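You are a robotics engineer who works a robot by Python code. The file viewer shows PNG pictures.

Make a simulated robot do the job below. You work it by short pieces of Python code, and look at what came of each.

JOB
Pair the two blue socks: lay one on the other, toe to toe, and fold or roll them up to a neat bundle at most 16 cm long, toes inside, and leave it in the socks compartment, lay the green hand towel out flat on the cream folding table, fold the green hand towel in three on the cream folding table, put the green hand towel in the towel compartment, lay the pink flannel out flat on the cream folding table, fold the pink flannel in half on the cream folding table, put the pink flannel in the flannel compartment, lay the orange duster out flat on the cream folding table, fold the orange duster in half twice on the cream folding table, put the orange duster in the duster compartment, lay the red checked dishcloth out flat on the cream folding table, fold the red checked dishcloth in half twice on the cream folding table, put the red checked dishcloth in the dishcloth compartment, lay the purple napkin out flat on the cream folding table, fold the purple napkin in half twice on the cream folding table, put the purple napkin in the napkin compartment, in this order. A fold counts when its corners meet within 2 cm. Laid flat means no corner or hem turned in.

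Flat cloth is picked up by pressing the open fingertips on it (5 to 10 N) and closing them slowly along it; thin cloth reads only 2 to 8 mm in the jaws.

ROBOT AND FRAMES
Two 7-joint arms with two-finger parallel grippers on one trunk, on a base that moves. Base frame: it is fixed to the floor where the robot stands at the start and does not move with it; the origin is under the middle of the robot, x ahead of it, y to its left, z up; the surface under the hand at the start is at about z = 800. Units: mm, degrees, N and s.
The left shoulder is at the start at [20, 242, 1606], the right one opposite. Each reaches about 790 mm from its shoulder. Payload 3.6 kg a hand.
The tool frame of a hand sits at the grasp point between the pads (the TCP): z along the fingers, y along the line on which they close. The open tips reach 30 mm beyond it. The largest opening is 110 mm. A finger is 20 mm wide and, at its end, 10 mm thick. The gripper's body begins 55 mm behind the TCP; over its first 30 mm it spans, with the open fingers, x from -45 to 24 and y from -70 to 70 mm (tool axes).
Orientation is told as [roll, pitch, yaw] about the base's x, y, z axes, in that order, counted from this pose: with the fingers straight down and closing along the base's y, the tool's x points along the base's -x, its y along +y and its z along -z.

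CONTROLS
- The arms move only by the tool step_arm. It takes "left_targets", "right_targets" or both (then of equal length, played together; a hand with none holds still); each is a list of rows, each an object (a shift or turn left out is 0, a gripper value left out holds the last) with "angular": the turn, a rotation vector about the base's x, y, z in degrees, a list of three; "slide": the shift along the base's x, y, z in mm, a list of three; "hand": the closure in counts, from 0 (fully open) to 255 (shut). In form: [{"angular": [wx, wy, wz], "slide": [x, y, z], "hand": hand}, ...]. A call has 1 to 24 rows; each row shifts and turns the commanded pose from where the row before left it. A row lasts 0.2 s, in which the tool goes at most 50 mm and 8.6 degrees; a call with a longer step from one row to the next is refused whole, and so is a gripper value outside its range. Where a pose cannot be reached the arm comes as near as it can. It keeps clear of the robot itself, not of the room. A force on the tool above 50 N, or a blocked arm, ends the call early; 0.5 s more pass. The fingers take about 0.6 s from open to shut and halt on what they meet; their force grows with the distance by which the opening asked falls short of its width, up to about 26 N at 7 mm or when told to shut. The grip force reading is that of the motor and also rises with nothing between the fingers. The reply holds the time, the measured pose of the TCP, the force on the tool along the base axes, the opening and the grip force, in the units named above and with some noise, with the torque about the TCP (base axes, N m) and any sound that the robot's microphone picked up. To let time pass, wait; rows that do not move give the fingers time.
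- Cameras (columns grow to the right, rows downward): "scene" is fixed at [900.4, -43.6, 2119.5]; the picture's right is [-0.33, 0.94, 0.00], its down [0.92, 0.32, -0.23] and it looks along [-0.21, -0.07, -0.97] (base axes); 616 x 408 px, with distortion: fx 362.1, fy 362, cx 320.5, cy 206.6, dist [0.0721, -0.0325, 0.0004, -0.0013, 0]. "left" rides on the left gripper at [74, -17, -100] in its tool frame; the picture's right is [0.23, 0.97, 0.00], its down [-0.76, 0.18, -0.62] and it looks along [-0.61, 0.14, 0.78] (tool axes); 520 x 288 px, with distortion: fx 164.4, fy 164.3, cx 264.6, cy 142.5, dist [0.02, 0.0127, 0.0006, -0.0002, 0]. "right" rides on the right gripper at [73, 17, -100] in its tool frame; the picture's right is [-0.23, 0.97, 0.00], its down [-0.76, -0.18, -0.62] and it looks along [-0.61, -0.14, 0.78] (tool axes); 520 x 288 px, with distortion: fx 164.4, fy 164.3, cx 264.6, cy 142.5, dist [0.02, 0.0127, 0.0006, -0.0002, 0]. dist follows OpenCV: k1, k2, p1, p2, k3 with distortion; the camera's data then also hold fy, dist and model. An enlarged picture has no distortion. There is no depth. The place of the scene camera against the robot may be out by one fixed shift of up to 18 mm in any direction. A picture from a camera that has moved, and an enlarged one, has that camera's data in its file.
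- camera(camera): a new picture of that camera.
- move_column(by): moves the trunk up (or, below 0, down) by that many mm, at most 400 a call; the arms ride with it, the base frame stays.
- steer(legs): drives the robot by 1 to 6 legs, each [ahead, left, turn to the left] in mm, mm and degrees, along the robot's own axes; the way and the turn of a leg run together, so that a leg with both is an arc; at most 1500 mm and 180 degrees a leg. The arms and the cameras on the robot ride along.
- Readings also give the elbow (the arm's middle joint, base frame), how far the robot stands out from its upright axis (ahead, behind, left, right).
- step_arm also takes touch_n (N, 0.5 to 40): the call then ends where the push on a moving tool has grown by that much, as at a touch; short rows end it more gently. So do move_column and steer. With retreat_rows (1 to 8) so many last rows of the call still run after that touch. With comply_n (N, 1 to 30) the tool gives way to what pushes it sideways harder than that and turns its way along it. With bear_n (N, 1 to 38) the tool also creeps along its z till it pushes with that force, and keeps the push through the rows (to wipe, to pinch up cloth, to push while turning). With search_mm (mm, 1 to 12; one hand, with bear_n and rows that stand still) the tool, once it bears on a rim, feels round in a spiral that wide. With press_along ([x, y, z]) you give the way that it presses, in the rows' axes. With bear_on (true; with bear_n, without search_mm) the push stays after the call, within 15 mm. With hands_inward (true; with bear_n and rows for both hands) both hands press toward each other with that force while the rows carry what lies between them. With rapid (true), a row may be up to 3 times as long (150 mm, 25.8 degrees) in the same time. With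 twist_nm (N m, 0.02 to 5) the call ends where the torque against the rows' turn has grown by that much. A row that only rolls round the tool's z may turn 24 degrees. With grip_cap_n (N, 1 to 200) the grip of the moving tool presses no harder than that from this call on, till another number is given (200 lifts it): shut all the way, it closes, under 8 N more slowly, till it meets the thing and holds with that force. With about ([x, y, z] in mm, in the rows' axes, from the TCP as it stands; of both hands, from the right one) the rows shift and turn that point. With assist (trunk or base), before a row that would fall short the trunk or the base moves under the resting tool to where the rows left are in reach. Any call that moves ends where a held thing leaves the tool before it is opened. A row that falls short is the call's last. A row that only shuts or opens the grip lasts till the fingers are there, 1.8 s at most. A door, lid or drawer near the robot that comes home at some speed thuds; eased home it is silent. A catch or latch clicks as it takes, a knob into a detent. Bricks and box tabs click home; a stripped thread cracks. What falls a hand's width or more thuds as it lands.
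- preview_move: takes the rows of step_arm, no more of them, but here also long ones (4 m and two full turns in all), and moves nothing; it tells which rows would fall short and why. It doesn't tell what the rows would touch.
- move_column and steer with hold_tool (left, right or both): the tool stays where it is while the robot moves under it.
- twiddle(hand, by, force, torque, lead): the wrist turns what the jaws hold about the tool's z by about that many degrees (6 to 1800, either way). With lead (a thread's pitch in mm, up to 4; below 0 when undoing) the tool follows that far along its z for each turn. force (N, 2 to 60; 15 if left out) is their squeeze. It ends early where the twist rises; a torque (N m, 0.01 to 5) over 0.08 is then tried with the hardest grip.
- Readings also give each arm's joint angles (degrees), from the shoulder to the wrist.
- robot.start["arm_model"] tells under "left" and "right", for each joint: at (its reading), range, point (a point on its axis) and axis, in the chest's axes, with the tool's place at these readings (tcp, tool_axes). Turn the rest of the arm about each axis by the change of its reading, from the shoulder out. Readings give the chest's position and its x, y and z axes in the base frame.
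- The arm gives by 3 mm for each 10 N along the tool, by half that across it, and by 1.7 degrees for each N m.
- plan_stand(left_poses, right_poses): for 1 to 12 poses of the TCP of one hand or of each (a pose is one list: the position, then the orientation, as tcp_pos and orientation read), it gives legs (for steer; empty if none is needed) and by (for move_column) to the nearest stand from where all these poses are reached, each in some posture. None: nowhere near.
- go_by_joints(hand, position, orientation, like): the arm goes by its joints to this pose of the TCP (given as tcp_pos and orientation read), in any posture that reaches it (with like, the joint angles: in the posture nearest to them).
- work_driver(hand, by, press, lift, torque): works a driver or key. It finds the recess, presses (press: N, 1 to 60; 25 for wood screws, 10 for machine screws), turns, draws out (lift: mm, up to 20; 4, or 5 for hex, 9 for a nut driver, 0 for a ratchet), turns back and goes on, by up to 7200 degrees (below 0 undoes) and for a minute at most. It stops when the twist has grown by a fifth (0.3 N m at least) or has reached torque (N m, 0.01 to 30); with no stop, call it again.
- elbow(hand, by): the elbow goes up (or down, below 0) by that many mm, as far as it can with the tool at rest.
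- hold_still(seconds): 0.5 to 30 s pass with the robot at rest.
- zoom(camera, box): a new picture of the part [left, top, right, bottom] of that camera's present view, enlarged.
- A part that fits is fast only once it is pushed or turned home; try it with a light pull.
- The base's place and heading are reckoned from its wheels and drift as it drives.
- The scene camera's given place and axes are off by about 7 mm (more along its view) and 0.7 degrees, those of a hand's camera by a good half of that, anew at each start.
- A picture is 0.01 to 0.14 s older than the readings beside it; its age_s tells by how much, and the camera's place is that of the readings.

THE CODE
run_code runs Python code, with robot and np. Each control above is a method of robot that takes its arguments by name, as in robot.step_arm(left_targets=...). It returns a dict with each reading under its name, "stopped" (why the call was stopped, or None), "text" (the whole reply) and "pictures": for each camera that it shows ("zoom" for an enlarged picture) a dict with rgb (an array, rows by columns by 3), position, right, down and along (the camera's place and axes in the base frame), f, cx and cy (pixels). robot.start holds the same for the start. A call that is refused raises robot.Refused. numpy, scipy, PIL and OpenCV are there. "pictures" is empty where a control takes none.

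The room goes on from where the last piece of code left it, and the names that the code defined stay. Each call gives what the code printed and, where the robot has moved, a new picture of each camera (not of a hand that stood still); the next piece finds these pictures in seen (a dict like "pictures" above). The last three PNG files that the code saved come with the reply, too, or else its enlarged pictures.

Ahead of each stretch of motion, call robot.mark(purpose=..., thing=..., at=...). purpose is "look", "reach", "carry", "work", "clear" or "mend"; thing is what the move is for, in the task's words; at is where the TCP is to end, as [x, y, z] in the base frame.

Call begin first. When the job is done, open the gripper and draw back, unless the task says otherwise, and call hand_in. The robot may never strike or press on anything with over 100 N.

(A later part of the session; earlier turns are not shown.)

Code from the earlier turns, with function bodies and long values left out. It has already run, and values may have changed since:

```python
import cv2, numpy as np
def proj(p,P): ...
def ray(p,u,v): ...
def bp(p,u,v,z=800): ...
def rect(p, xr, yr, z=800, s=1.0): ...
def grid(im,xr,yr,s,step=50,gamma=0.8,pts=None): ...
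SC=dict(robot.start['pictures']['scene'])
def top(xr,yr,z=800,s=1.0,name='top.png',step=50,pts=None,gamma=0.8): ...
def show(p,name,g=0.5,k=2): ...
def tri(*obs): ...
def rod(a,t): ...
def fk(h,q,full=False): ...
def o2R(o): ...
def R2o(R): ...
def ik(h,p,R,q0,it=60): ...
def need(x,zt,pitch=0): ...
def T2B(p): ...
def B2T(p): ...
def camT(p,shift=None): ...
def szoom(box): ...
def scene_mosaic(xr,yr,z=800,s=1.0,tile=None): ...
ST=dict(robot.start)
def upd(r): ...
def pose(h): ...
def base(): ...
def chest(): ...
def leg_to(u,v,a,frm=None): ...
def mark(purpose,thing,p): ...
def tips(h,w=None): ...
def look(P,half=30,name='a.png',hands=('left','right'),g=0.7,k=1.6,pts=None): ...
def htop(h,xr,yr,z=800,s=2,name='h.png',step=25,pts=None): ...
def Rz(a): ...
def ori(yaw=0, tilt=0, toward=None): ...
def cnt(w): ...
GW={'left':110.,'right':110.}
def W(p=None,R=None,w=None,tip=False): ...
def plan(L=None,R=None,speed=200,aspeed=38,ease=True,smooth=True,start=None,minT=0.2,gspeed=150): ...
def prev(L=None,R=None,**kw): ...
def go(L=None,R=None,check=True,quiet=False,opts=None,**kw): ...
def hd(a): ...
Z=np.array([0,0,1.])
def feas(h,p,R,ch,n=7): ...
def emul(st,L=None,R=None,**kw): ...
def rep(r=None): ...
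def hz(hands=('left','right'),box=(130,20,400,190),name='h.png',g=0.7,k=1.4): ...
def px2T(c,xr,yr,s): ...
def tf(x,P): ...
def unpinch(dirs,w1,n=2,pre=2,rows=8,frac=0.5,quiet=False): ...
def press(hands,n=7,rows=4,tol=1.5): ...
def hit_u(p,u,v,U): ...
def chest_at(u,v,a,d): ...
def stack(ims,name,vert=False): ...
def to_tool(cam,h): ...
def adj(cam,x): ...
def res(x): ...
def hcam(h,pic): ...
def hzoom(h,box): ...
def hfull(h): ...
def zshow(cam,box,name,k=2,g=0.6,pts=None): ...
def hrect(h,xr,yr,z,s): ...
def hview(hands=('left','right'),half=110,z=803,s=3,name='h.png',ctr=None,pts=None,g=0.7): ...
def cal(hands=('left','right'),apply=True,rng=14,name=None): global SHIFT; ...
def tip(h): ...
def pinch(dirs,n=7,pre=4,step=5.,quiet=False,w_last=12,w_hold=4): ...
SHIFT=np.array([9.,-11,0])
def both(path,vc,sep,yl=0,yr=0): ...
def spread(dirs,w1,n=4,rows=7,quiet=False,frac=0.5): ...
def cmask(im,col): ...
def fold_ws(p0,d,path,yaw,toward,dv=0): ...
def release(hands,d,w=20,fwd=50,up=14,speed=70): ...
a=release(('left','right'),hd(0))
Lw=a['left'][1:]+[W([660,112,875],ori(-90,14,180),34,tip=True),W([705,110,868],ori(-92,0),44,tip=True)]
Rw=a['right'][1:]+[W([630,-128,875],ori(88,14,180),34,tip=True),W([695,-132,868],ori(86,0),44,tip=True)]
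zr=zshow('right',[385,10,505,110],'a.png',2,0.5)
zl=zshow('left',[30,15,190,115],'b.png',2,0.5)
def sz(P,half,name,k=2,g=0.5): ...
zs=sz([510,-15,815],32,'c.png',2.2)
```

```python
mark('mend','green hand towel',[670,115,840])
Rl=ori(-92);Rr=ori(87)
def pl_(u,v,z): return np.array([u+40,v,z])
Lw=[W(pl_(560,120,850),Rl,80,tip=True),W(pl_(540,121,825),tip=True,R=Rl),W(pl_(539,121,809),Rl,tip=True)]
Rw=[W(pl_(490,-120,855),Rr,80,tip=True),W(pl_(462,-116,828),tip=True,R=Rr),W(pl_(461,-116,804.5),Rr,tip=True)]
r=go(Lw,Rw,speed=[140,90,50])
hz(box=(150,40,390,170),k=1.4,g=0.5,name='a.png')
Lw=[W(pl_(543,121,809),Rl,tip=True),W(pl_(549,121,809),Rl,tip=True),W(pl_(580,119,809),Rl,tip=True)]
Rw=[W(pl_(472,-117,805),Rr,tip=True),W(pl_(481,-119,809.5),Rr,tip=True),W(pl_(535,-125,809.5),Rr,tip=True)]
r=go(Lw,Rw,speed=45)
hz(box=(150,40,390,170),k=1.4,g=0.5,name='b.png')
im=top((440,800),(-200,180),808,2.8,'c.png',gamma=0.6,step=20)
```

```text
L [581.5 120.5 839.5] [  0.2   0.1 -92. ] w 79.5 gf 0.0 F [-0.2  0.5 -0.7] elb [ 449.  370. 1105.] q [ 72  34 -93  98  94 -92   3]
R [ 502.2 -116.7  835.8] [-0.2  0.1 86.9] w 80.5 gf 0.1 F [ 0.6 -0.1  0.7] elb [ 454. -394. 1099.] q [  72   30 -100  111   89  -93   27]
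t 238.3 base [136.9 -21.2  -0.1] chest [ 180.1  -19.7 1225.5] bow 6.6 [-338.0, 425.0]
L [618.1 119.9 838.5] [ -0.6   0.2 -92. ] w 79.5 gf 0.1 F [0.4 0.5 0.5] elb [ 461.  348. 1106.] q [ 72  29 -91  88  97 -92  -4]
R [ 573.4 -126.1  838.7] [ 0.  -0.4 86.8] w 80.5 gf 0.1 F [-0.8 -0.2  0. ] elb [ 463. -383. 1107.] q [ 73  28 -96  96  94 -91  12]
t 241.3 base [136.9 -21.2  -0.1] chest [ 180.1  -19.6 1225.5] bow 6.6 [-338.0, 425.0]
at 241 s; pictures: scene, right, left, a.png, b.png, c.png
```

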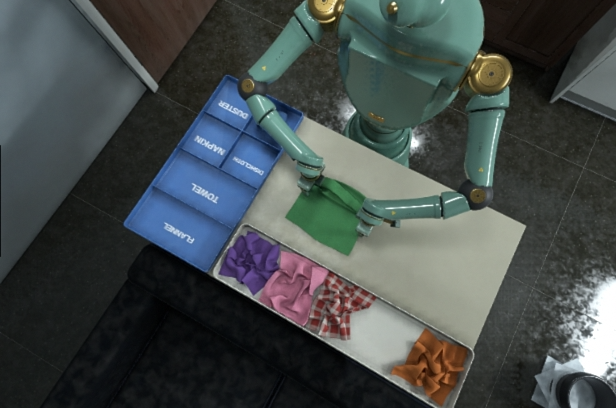

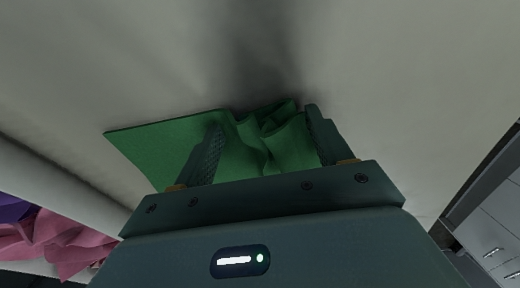

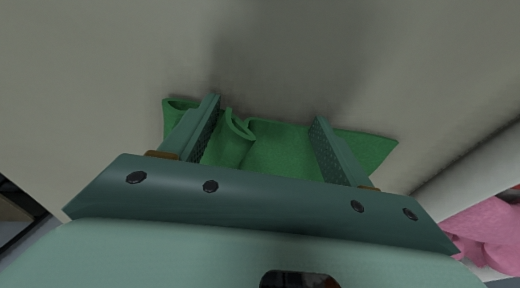

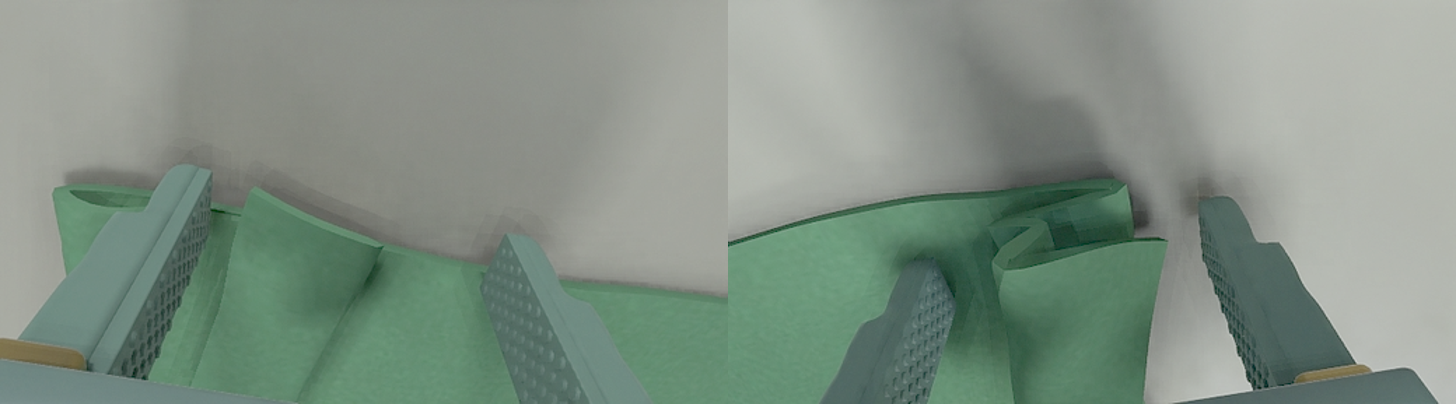

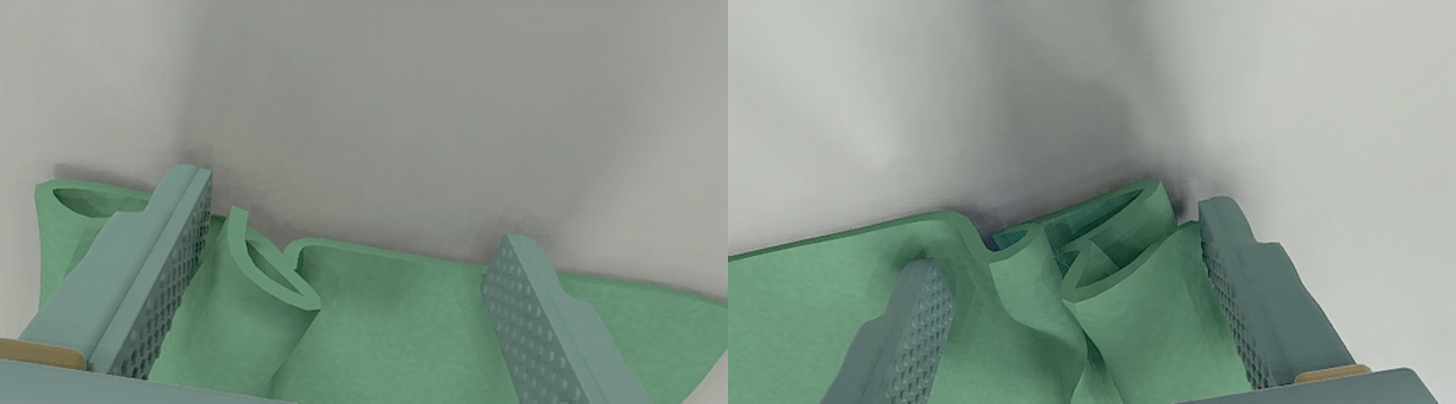

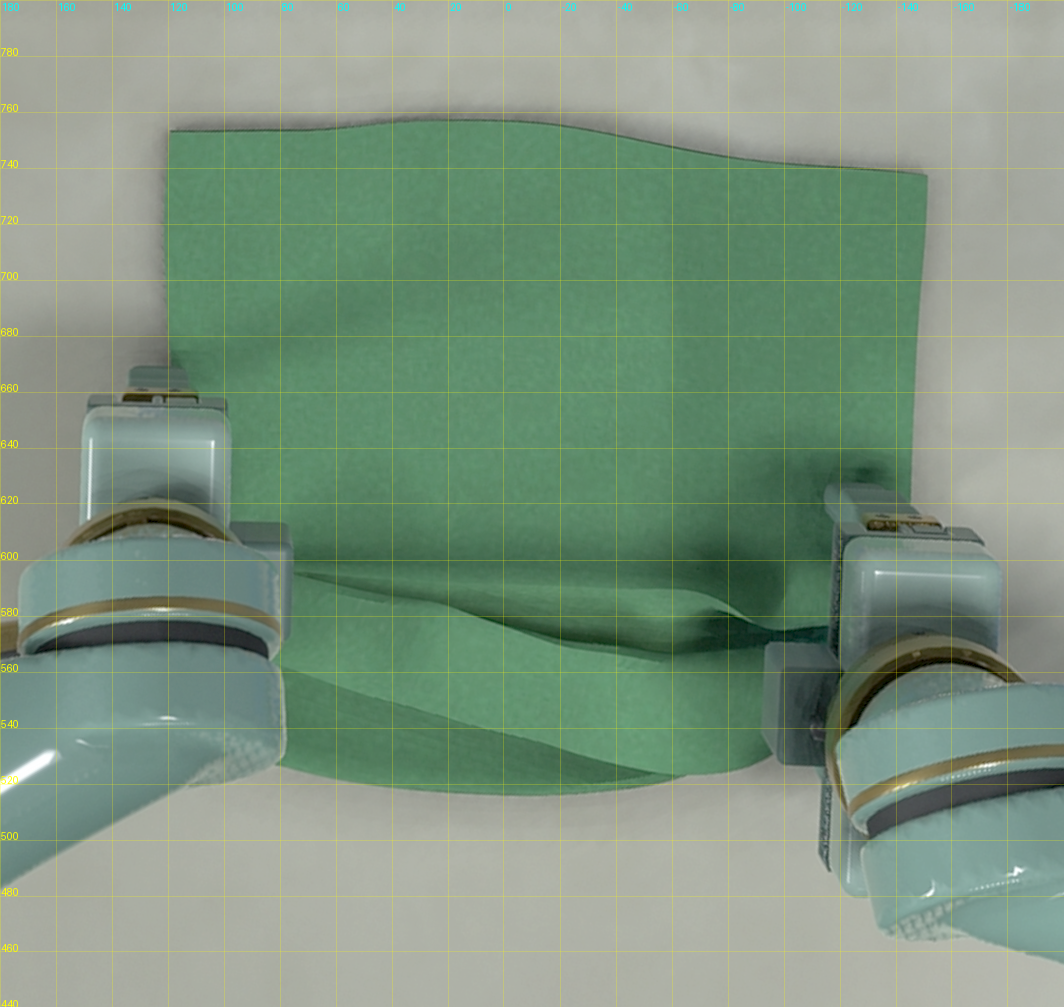

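```python
rep()
top((340,1060),(-650,650),801,1.0,'a.png')
look(np.array([620,0,801.]),60,'b.png')
hz(name='h.png',box=(60,0,470,230))
```

```text
L [618.1 119.9 838.5] [ -0.6   0.2 -92. ] w 79.5 gf 0.1 F [0.4 0.5 0.5] elb [ 461.  348. 1106.] q [ 72  29 -91  88  97 -92  -4]
R [ 573.4 -126.1  838.7] [ 0.  -0.4 86.8] w 80.5 gf 0.1 F [-0.8 -0.2  0. ] elb [ 463. -383. 1107.] q [ 73  28 -96  96  94 -91  12]
t 241.3 base [136.9 -21.2  -0.1] chest [ 180.1  -19.6 1225.5] bow 6.6 [-338.0, 425.0]
at 241 s; pictures: a.png, b.png, h.png
```

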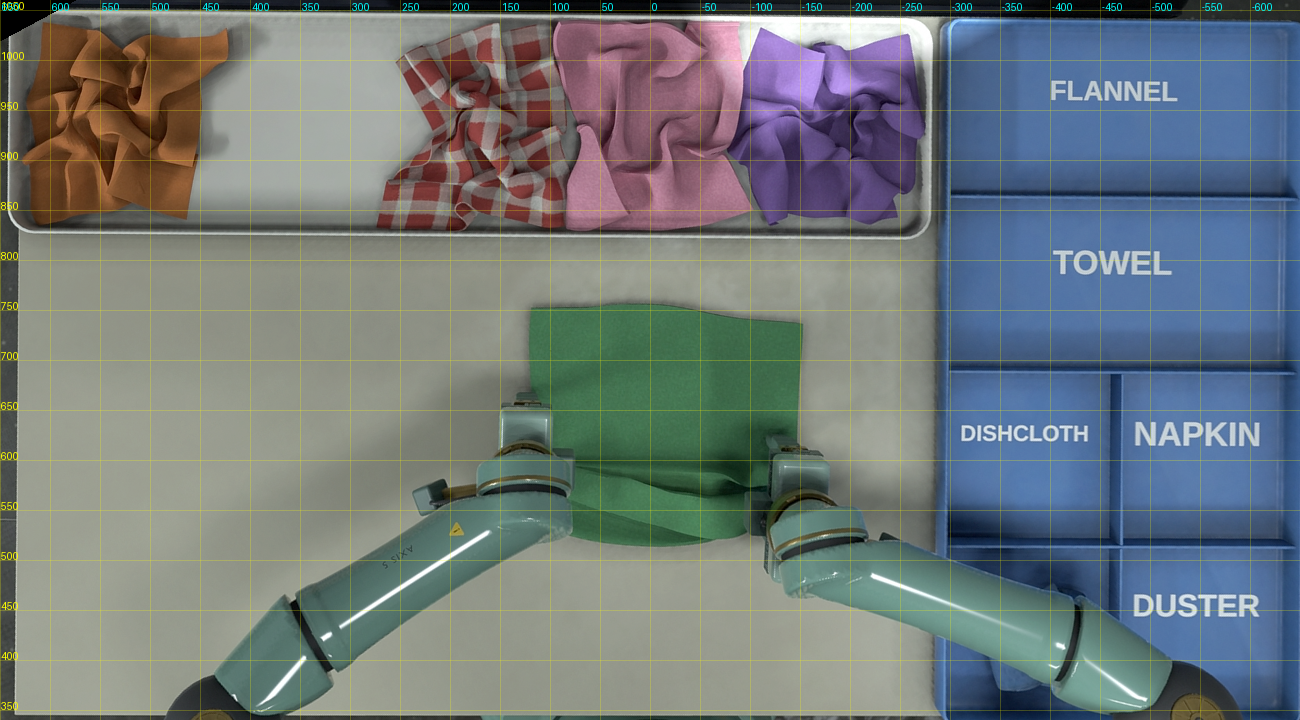

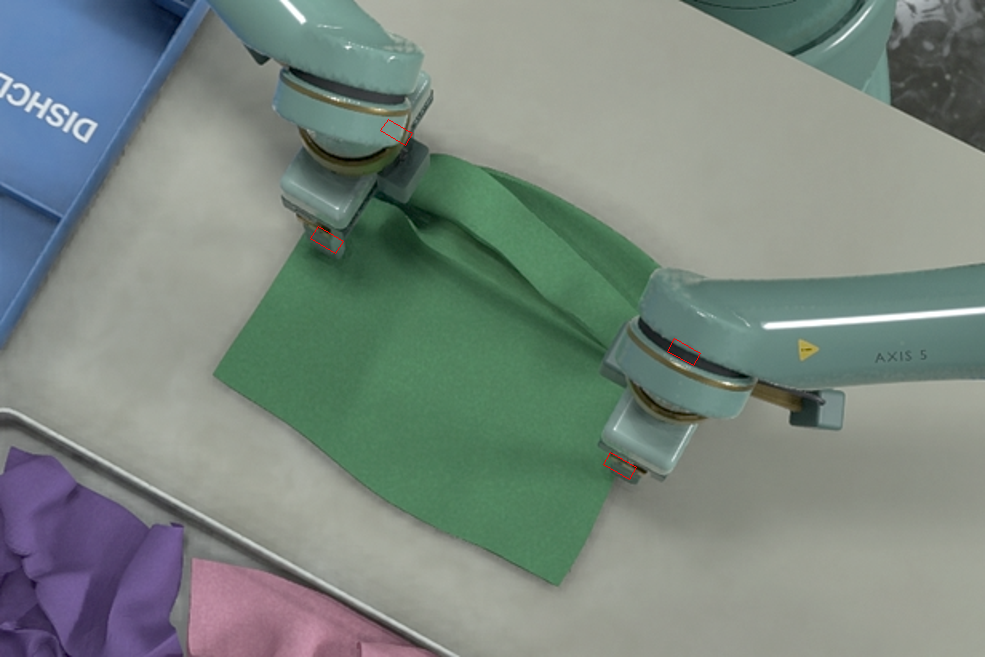

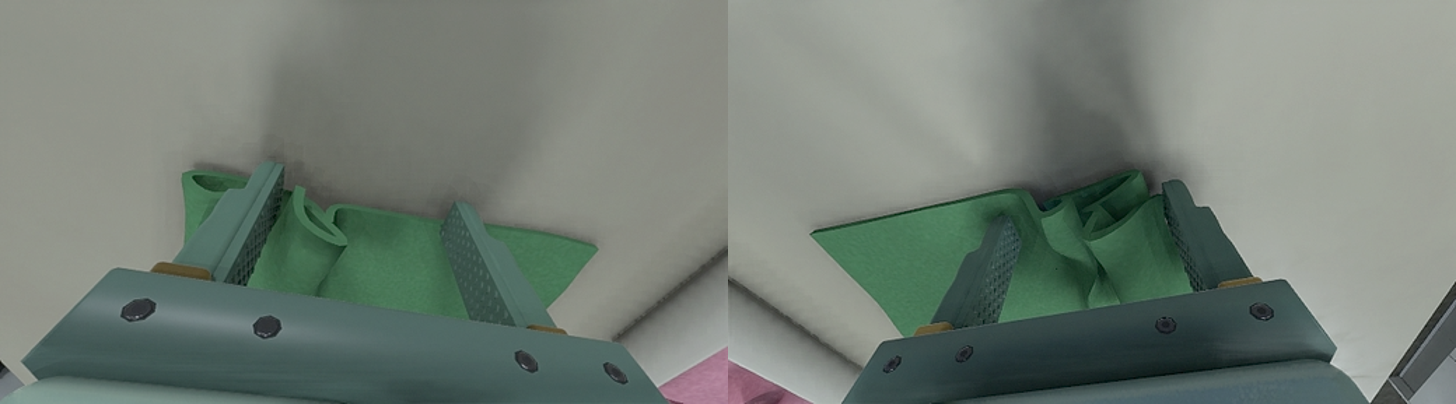

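```python
a=zshow('left',(150,80,310,180),'a.png',k=1.8,g=0.6)
b=zshow('right',(210,80,370,180),'b.png',k=1.8,g=0.6)
c=sz(np.array([570,0,810.]),26,'c.png',k=2,g=0.55)
```

```text
at 241 s; pictures: a.png, b.png, c.png
```

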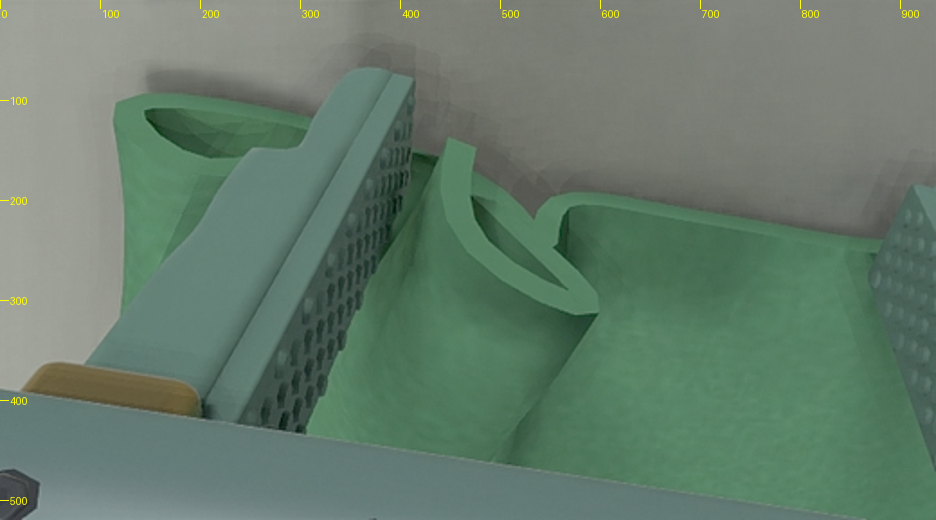

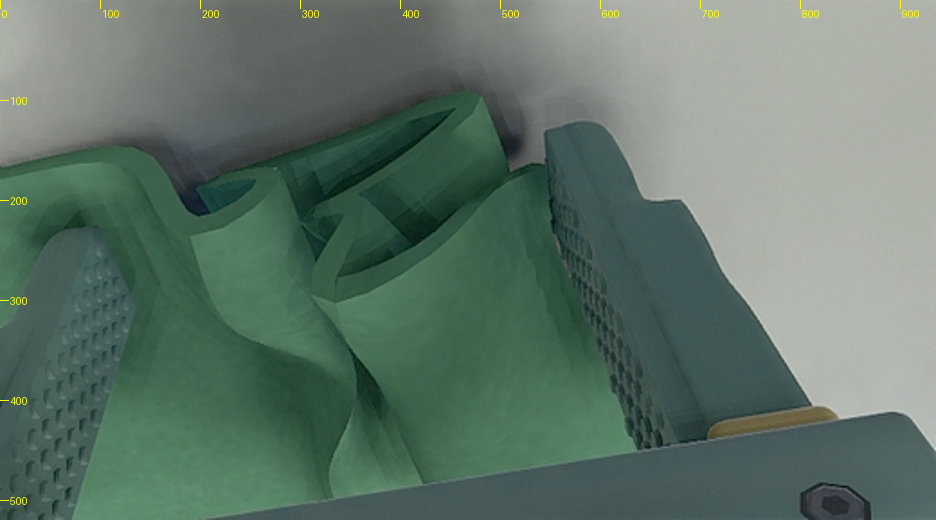

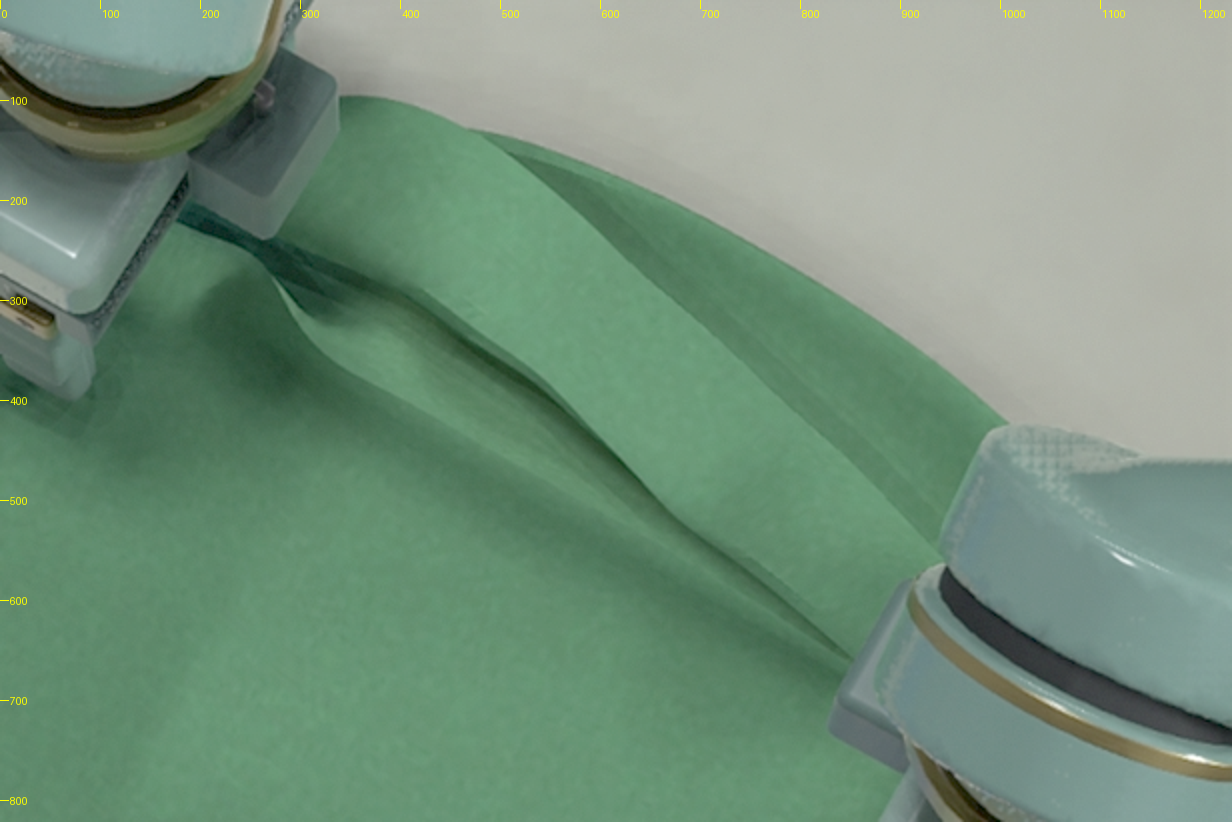

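```python
def bpv(p,u,v,vv):
    d=ray(p,u,v);o=np.asarray(p['position']);return o+d*(vv-o[1])/d[1]
for nm,px in [('flat',(860,245)),('foot',(570,195)),('nearcrease',(120,110))]: print('L',nm,bp(a,*px,803))
for nm,px in [('hemcrease',(597,305)),('hemedge',(460,143)),('ruck',(540,235))]: print('L',nm,bpv(a,*px,118),bpv(a,*px,122))
for nm,px in [('flat',(10,172)),('foot',(125,152)),('under',(200,190)),('nearcrease',(470,95))]: print('R',nm,bp(b,*px,803))
for nm,px in [('ruck top',(192,232)),('ruck end',(275,172)),('hemcrease',(330,297)),('hemedge',(535,168))]: print('R',nm,bpv(b,*px,-146),bpv(b,*px,-140))
hview(half=130,s=2.6,ctr={'left':(650,110),'right':(630,-130)})
```

```text
L flat [657.  114.7 803. ]
L foot [604.2 114.6 803. ]
L nearcrease [530.2 115.7 803. ]
L hemcrease [610.1 118.  837.6] [609.7 122.  843. ]
L hemedge [584.1 118.  797.9] [585.2 122.  805.4]
L ruck [600.6 118.  822.4] [600.7 122.  828.5]
R flat [ 626.5 -150.6  803. ]
R foot [ 605.  -148.3  803. ]
R under [ 595.2 -137.5  803. ]
R nearcrease [ 544.6 -141.5  803. ]
R ruck top [ 589.1 -146.   832.6] [ 593.1 -140.   821.8]
R ruck end [ 576.8 -146.   820.7] [ 579.6 -140.   808.8]
R hemcrease [ 567.7 -146.   856.7] [ 569.5 -140.   848.3]
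R hemedge [ 539.5 -146.   839. ] [ 538.5 -140.   828.9]
at 241 s; pictures: h.png
```

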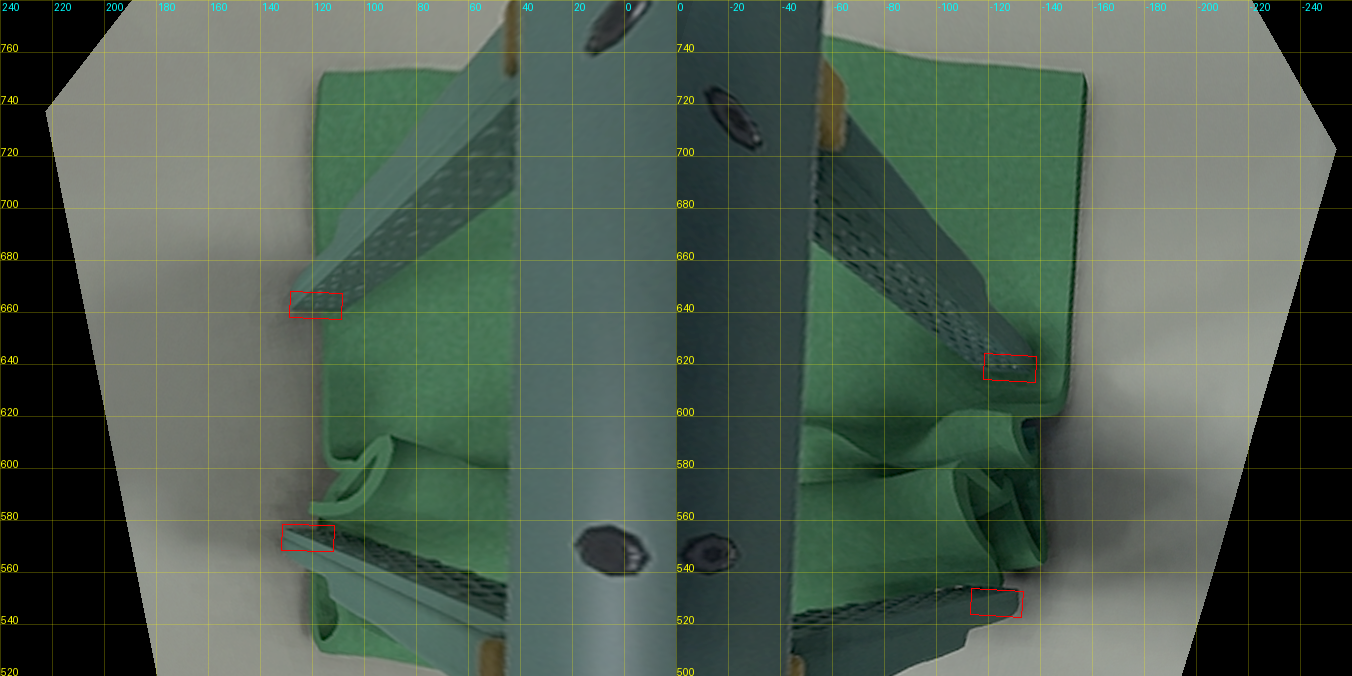

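```python
dT=hd(-3)
def farpose(pad,yaw,tilt,w,z):
    # pose so that the far finger's pad edge is at 'pad' (u,v), height z
    R=ori(yaw,tilt,177);y=R[:,1]*np.sign(R[:,1]@dT)
    return W(np.array([pad[0],pad[1],z])-y*w/2,R,w,tip=True)
pl,pr=(648,96),(631,-131)
mark('mend','green hand towel',(625,96,833))
l0,r0=tip('left'),tip('right')
L=[W([l0[0],l0[1],852],pose('left')[1],None,tip=True),farpose((645,99),-93,4,14,850),farpose(pl,-93,5,8,808)]
R=[W([r0[0],r0[1],856],pose('right')[1],None,tip=True),farpose((626,-131),87,4,14,852),farpose(pr,87,5,8,808)]
go(L,R,speed=130,gspeed=130,quiet=True)
press(('left','right'),n=5)
rep()
print(tips('left')[:,0],tips('right')[:,0])
hview(half=110,s=3,ctr={'left':(660,100),'right':(640,-130)})
```

```text
L [647.5  94.1 835.6] [ -4.6  -0.2 -92.9] w 8.2 gf 0.1 F [2.  0.4 3.1] elb [ 477.  303. 1102.] q [ 73  21 -89  72 103 -95 -11]
R [ 630.9 -129.1  834.9] [ 4.9  0.2 86.8] w 8.3 gf 0.4 F [ 0.4 -0.5  4.5] elb [ 476. -351. 1104.] q [ 74  21 -92  76 104 -93  -3]
t 245.2 base [136.9 -21.2  -0.1] chest [ 179.7  -19.6 1225.7] bow 6.6 [-338.0, 425.0]
[[640.5  84.3 806.1]
 [648.6  83.9 805.4]] [[ 633.  -119.4  804.6]
 [ 624.7 -118.9  805.3]]
at 245 s; pictures: scene, right, left, h.png
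```

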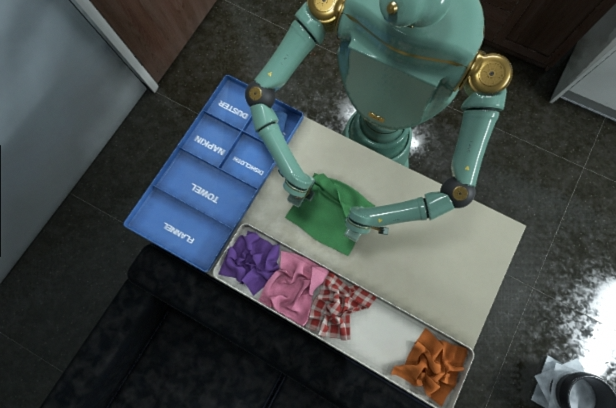

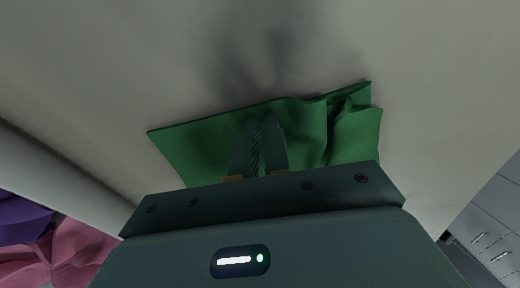

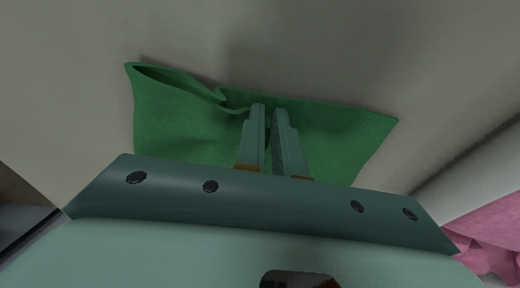

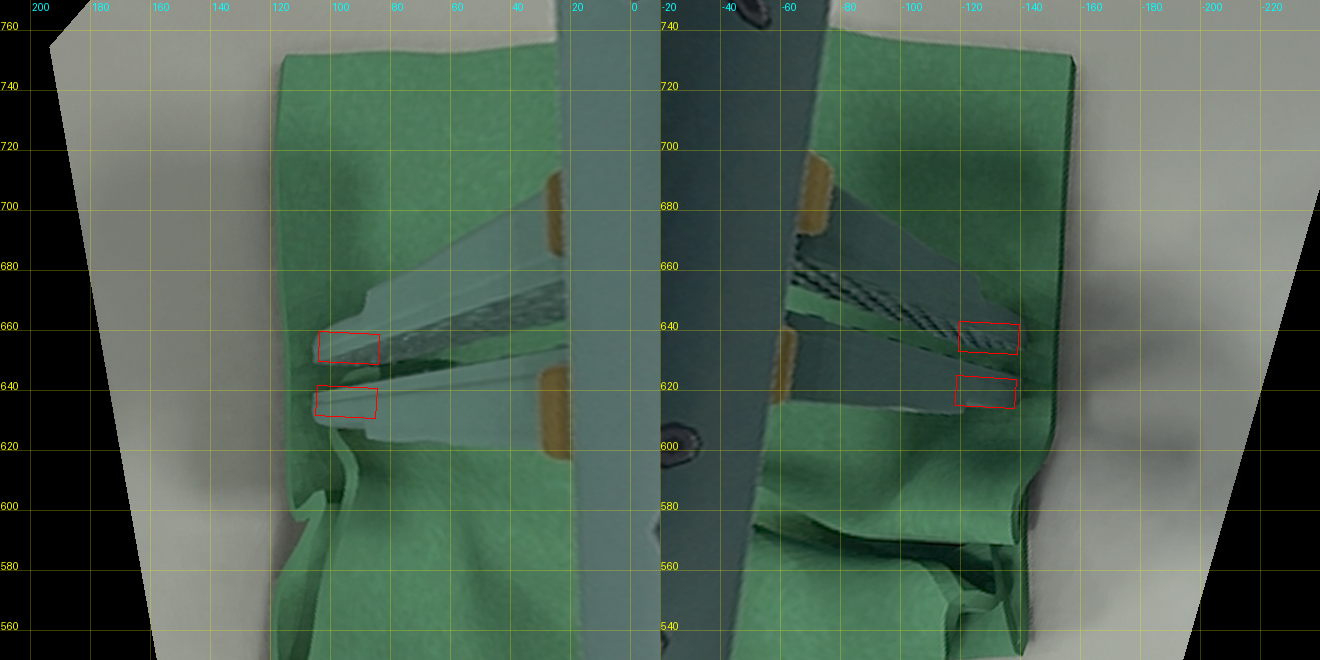

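```python
a=zshow('left',(110,50,310,170),'a.png',k=1.8,g=0.6)
b=zshow('right',(220,60,400,170),'b.png',k=1.8,g=0.6)
top((480,800),(-220,200),803,2.6,'c.png',step=20)
```

```text
at 245 s; pictures: a.png, b.png, c.png
```

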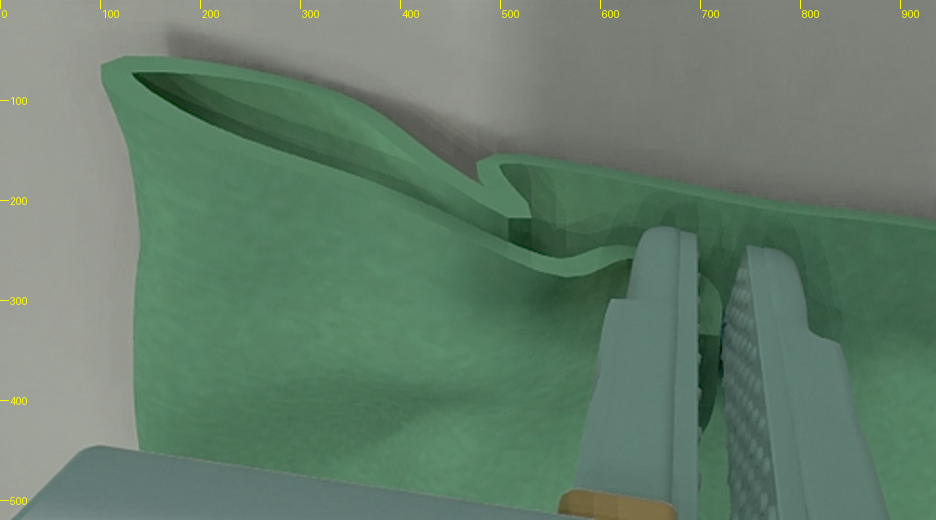

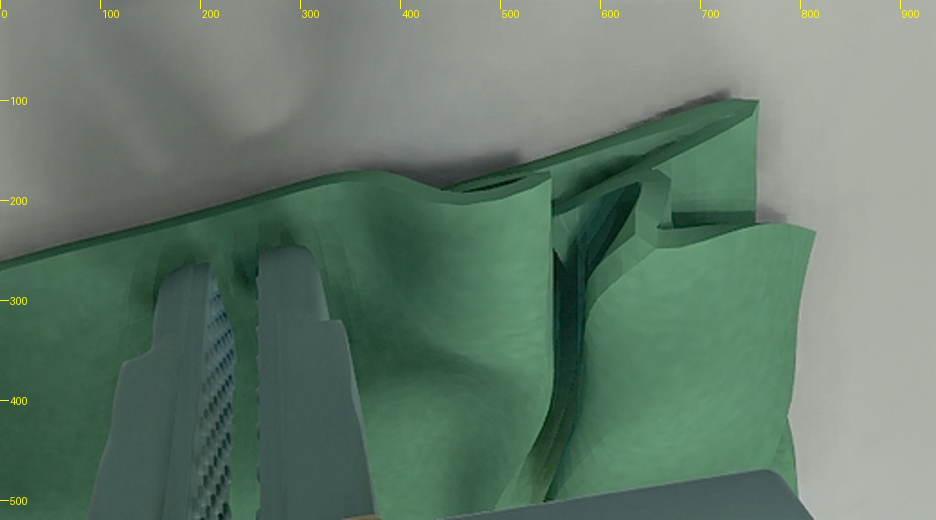

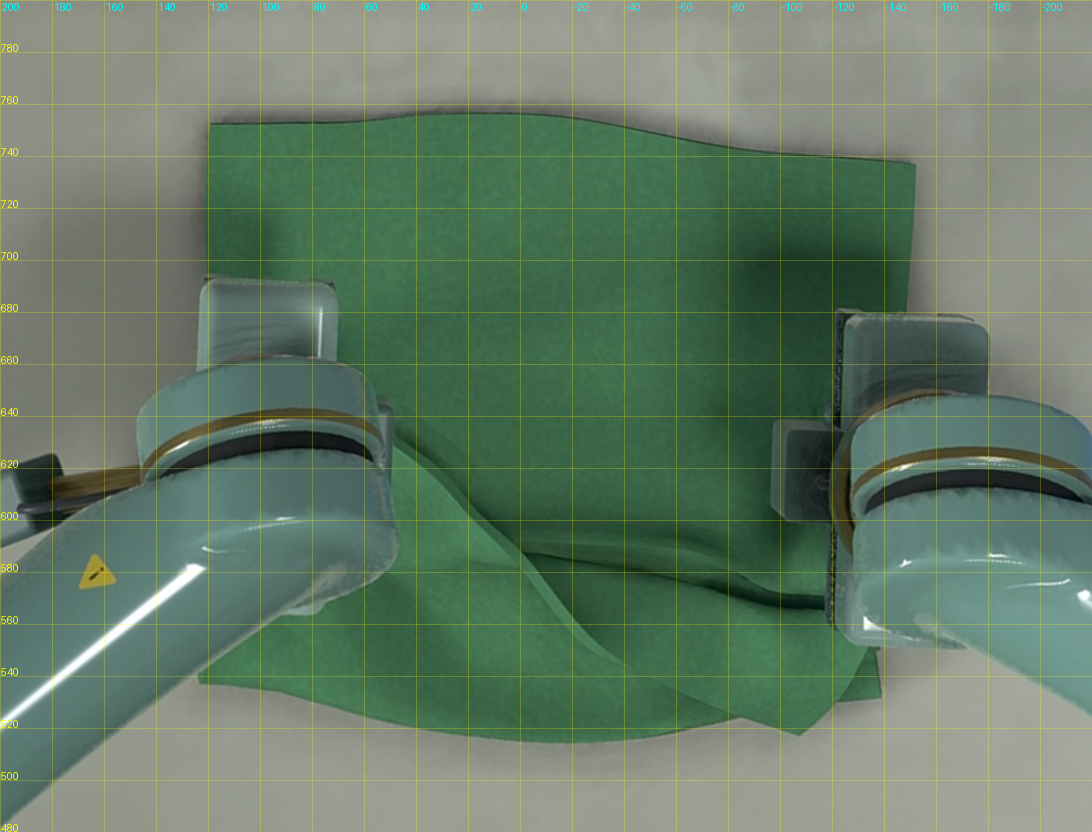

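```python
mark('mend','green hand towel',(637,96,833))
L=[farpose((650,95),-93,4,8,814),farpose((670,95),-93,2,8,814),farpose((674,96),-93,1.5,8,806)]
R=[farpose((632,-130),87,4,8,806),farpose((632,-130),87,2,8,806),farpose((632,-130),87,1.5,8,805.5)]
go(L,R,speed=60,quiet=True)
press(('left','right'),n=5)
def sweep(ws,n=5,rows=9):
    a={}
    for h,w1 in ws.items():
        w0=ST[h+'_grip_width'];s=T2B(-dT*(w1-w0)/2/rows)
        a[h+'_targets']=[{'hand':cnt(w0+(w1-w0)*(i+1)/rows),'slide':[float(x) for x in s]} for i in range(rows)];GW[h]=w1
    return upd(robot.step_arm(**a,bear_n=n))
r=sweep({'left':73,'right':49});rep(r)
print(tips('left')[:,0],tips('right')[:,0])
hview(half=110,s=3,ctr={'left':(660,100),'right':(640,-130)})
hz(name='a.png',box=(100,30,420,190),g=0.6)
```

```text
L [638.4  99.1 835.4] [ -1.3   0.1 -93.2] w 72.5 gf 0.0 F [ 1.7 -1.3  3.2] elb [ 471.  320. 1102.] q [ 72  24 -90  79  98 -93  -8]
R [ 608.8 -130.5  835.1] [ 1.5 -0.2 87. ] w 48.5 gf 0.1 F [ 1.8 -0.3  6.4] elb [ 467. -366. 1109.] q [ 73  25 -93  86  98 -91   4]
t 249.6 base [136.9 -21.2  -0.1] chest [ 179.8  -20.1 1225.6] bow 6.6 [-338.0, 425.0]
[[600.9  91.2 806.2]
 [673.3  87.2 804.6]] [[ 632.7 -121.6  804.5]
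 [ 584.3 -119.1  805.8]]
at 250 s; pictures: scene, right, left, h.png, a.png
```

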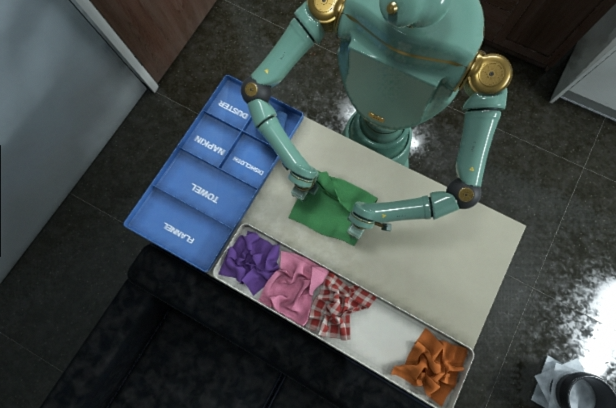

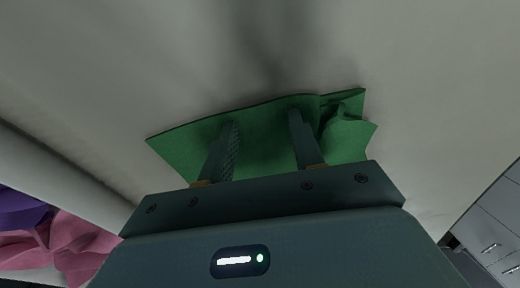

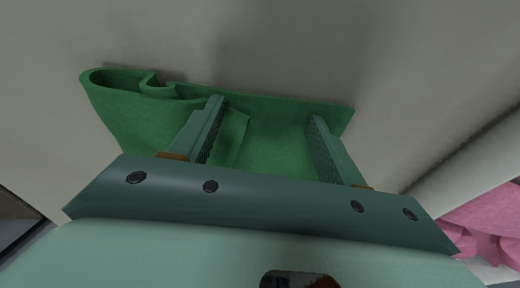

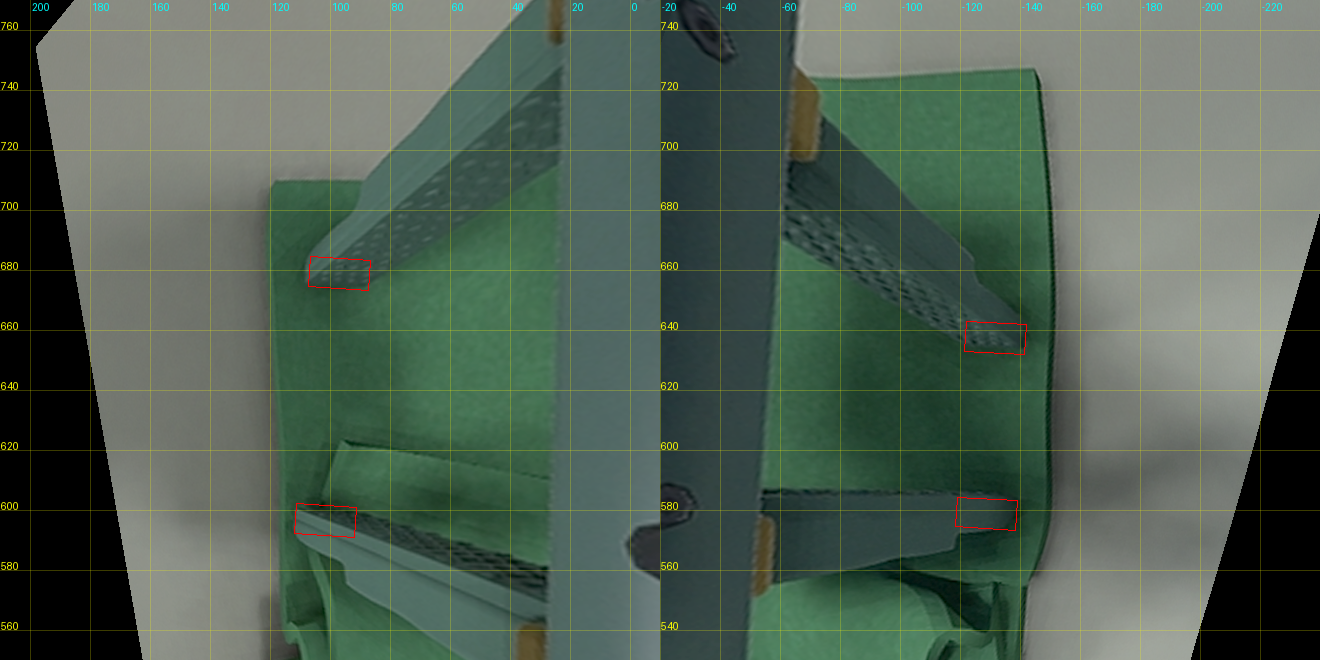

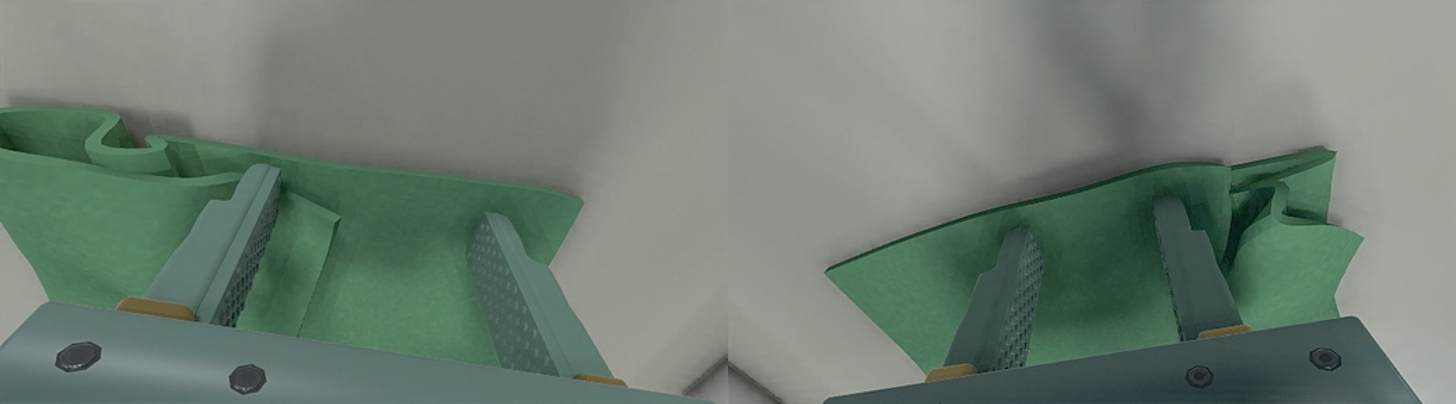

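```python
def nearpose(pad,yaw,tilt,w,z):
    R=ori(yaw,tilt,177);y=R[:,1]*np.sign(R[:,1]@dT)
    return W(np.array([pad[0],pad[1],z])+y*w/2,R,w,tip=True)
mark('mend','green hand towel',(603,101,836))
go([nearpose((601.5,101),-93,0.3,72,805.6)],None,quiet=True)
r=pinch({'left':-dT},n=3,pre=1,step=6)
a=zshow('left',(130,40,350,170),'a.png',k=1.8,g=0.6)
```

```text
L [603.8 101.3 836.3] [ -0.4  -0.4 -93. ] w 6.6 gf 16.3 F [ 1.8 -2.3  2.7] elb [ 461.  339. 1100.] q [ 71  28 -91  90  96 -92  -1]
R [ 608.6 -130.5  835. ] [ 1.5 -0.2 87.1] w 48.6 gf 0.1 F [1.6 1.2 6. ] elb [ 467. -366. 1109.] q [ 73  25 -93  86  98 -91   4]
t 253.1 base [136.9 -21.2  -0.1] chest [ 179.9  -20.3 1225.6] bow 6.6 [-338.0, 425.0]
at 253 s; pictures: scene, left, a.png
```

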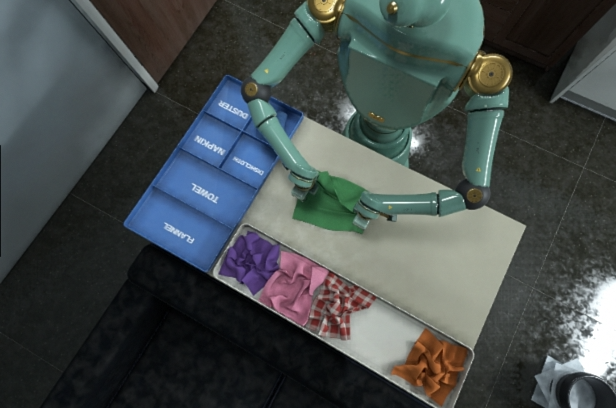

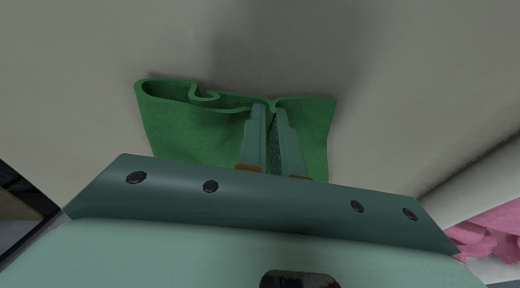

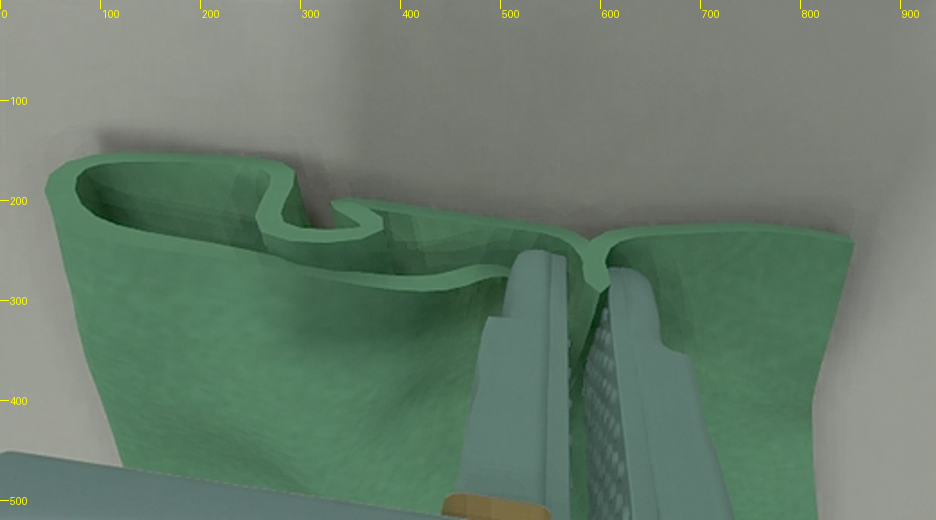

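```python
mark('mend','green hand towel',(628,100,836))
r=spread({'left':dT},54,n=4,rows=7)
print(tips('left')[:,0])
a=zshow('left',(130,40,370,170),'a.png',k=1.8,g=0.6)
hview(half=110,s=3,ctr={'left':(620,100),'right':(640,-130)})
```

```text
L [625.3  99.8 836.9] [ -0.5  -0.2 -92.7] w 54.1 gf 0.3 F [-0.8 -0.7  2.7] elb [ 470.  329. 1102.] q [ 72  26 -90  84  97 -93  -5]
R [ 608.3 -130.5  835. ] [ 1.5 -0.2 87.1] w 48.6 gf 0.0 F [1.3 0.8 5.4] elb [ 467. -366. 1109.] q [ 73  25 -93  86  98 -91   4]
t 255.0 base [136.9 -21.2  -0.1] chest [ 179.6  -20.1 1225.6] bow 6.6 [-338.0, 425.0]
[[597.5  90.9 807.2]
 [651.6  88.4 806.7]]
at 255 s; pictures: scene, left, a.png, h.png
```

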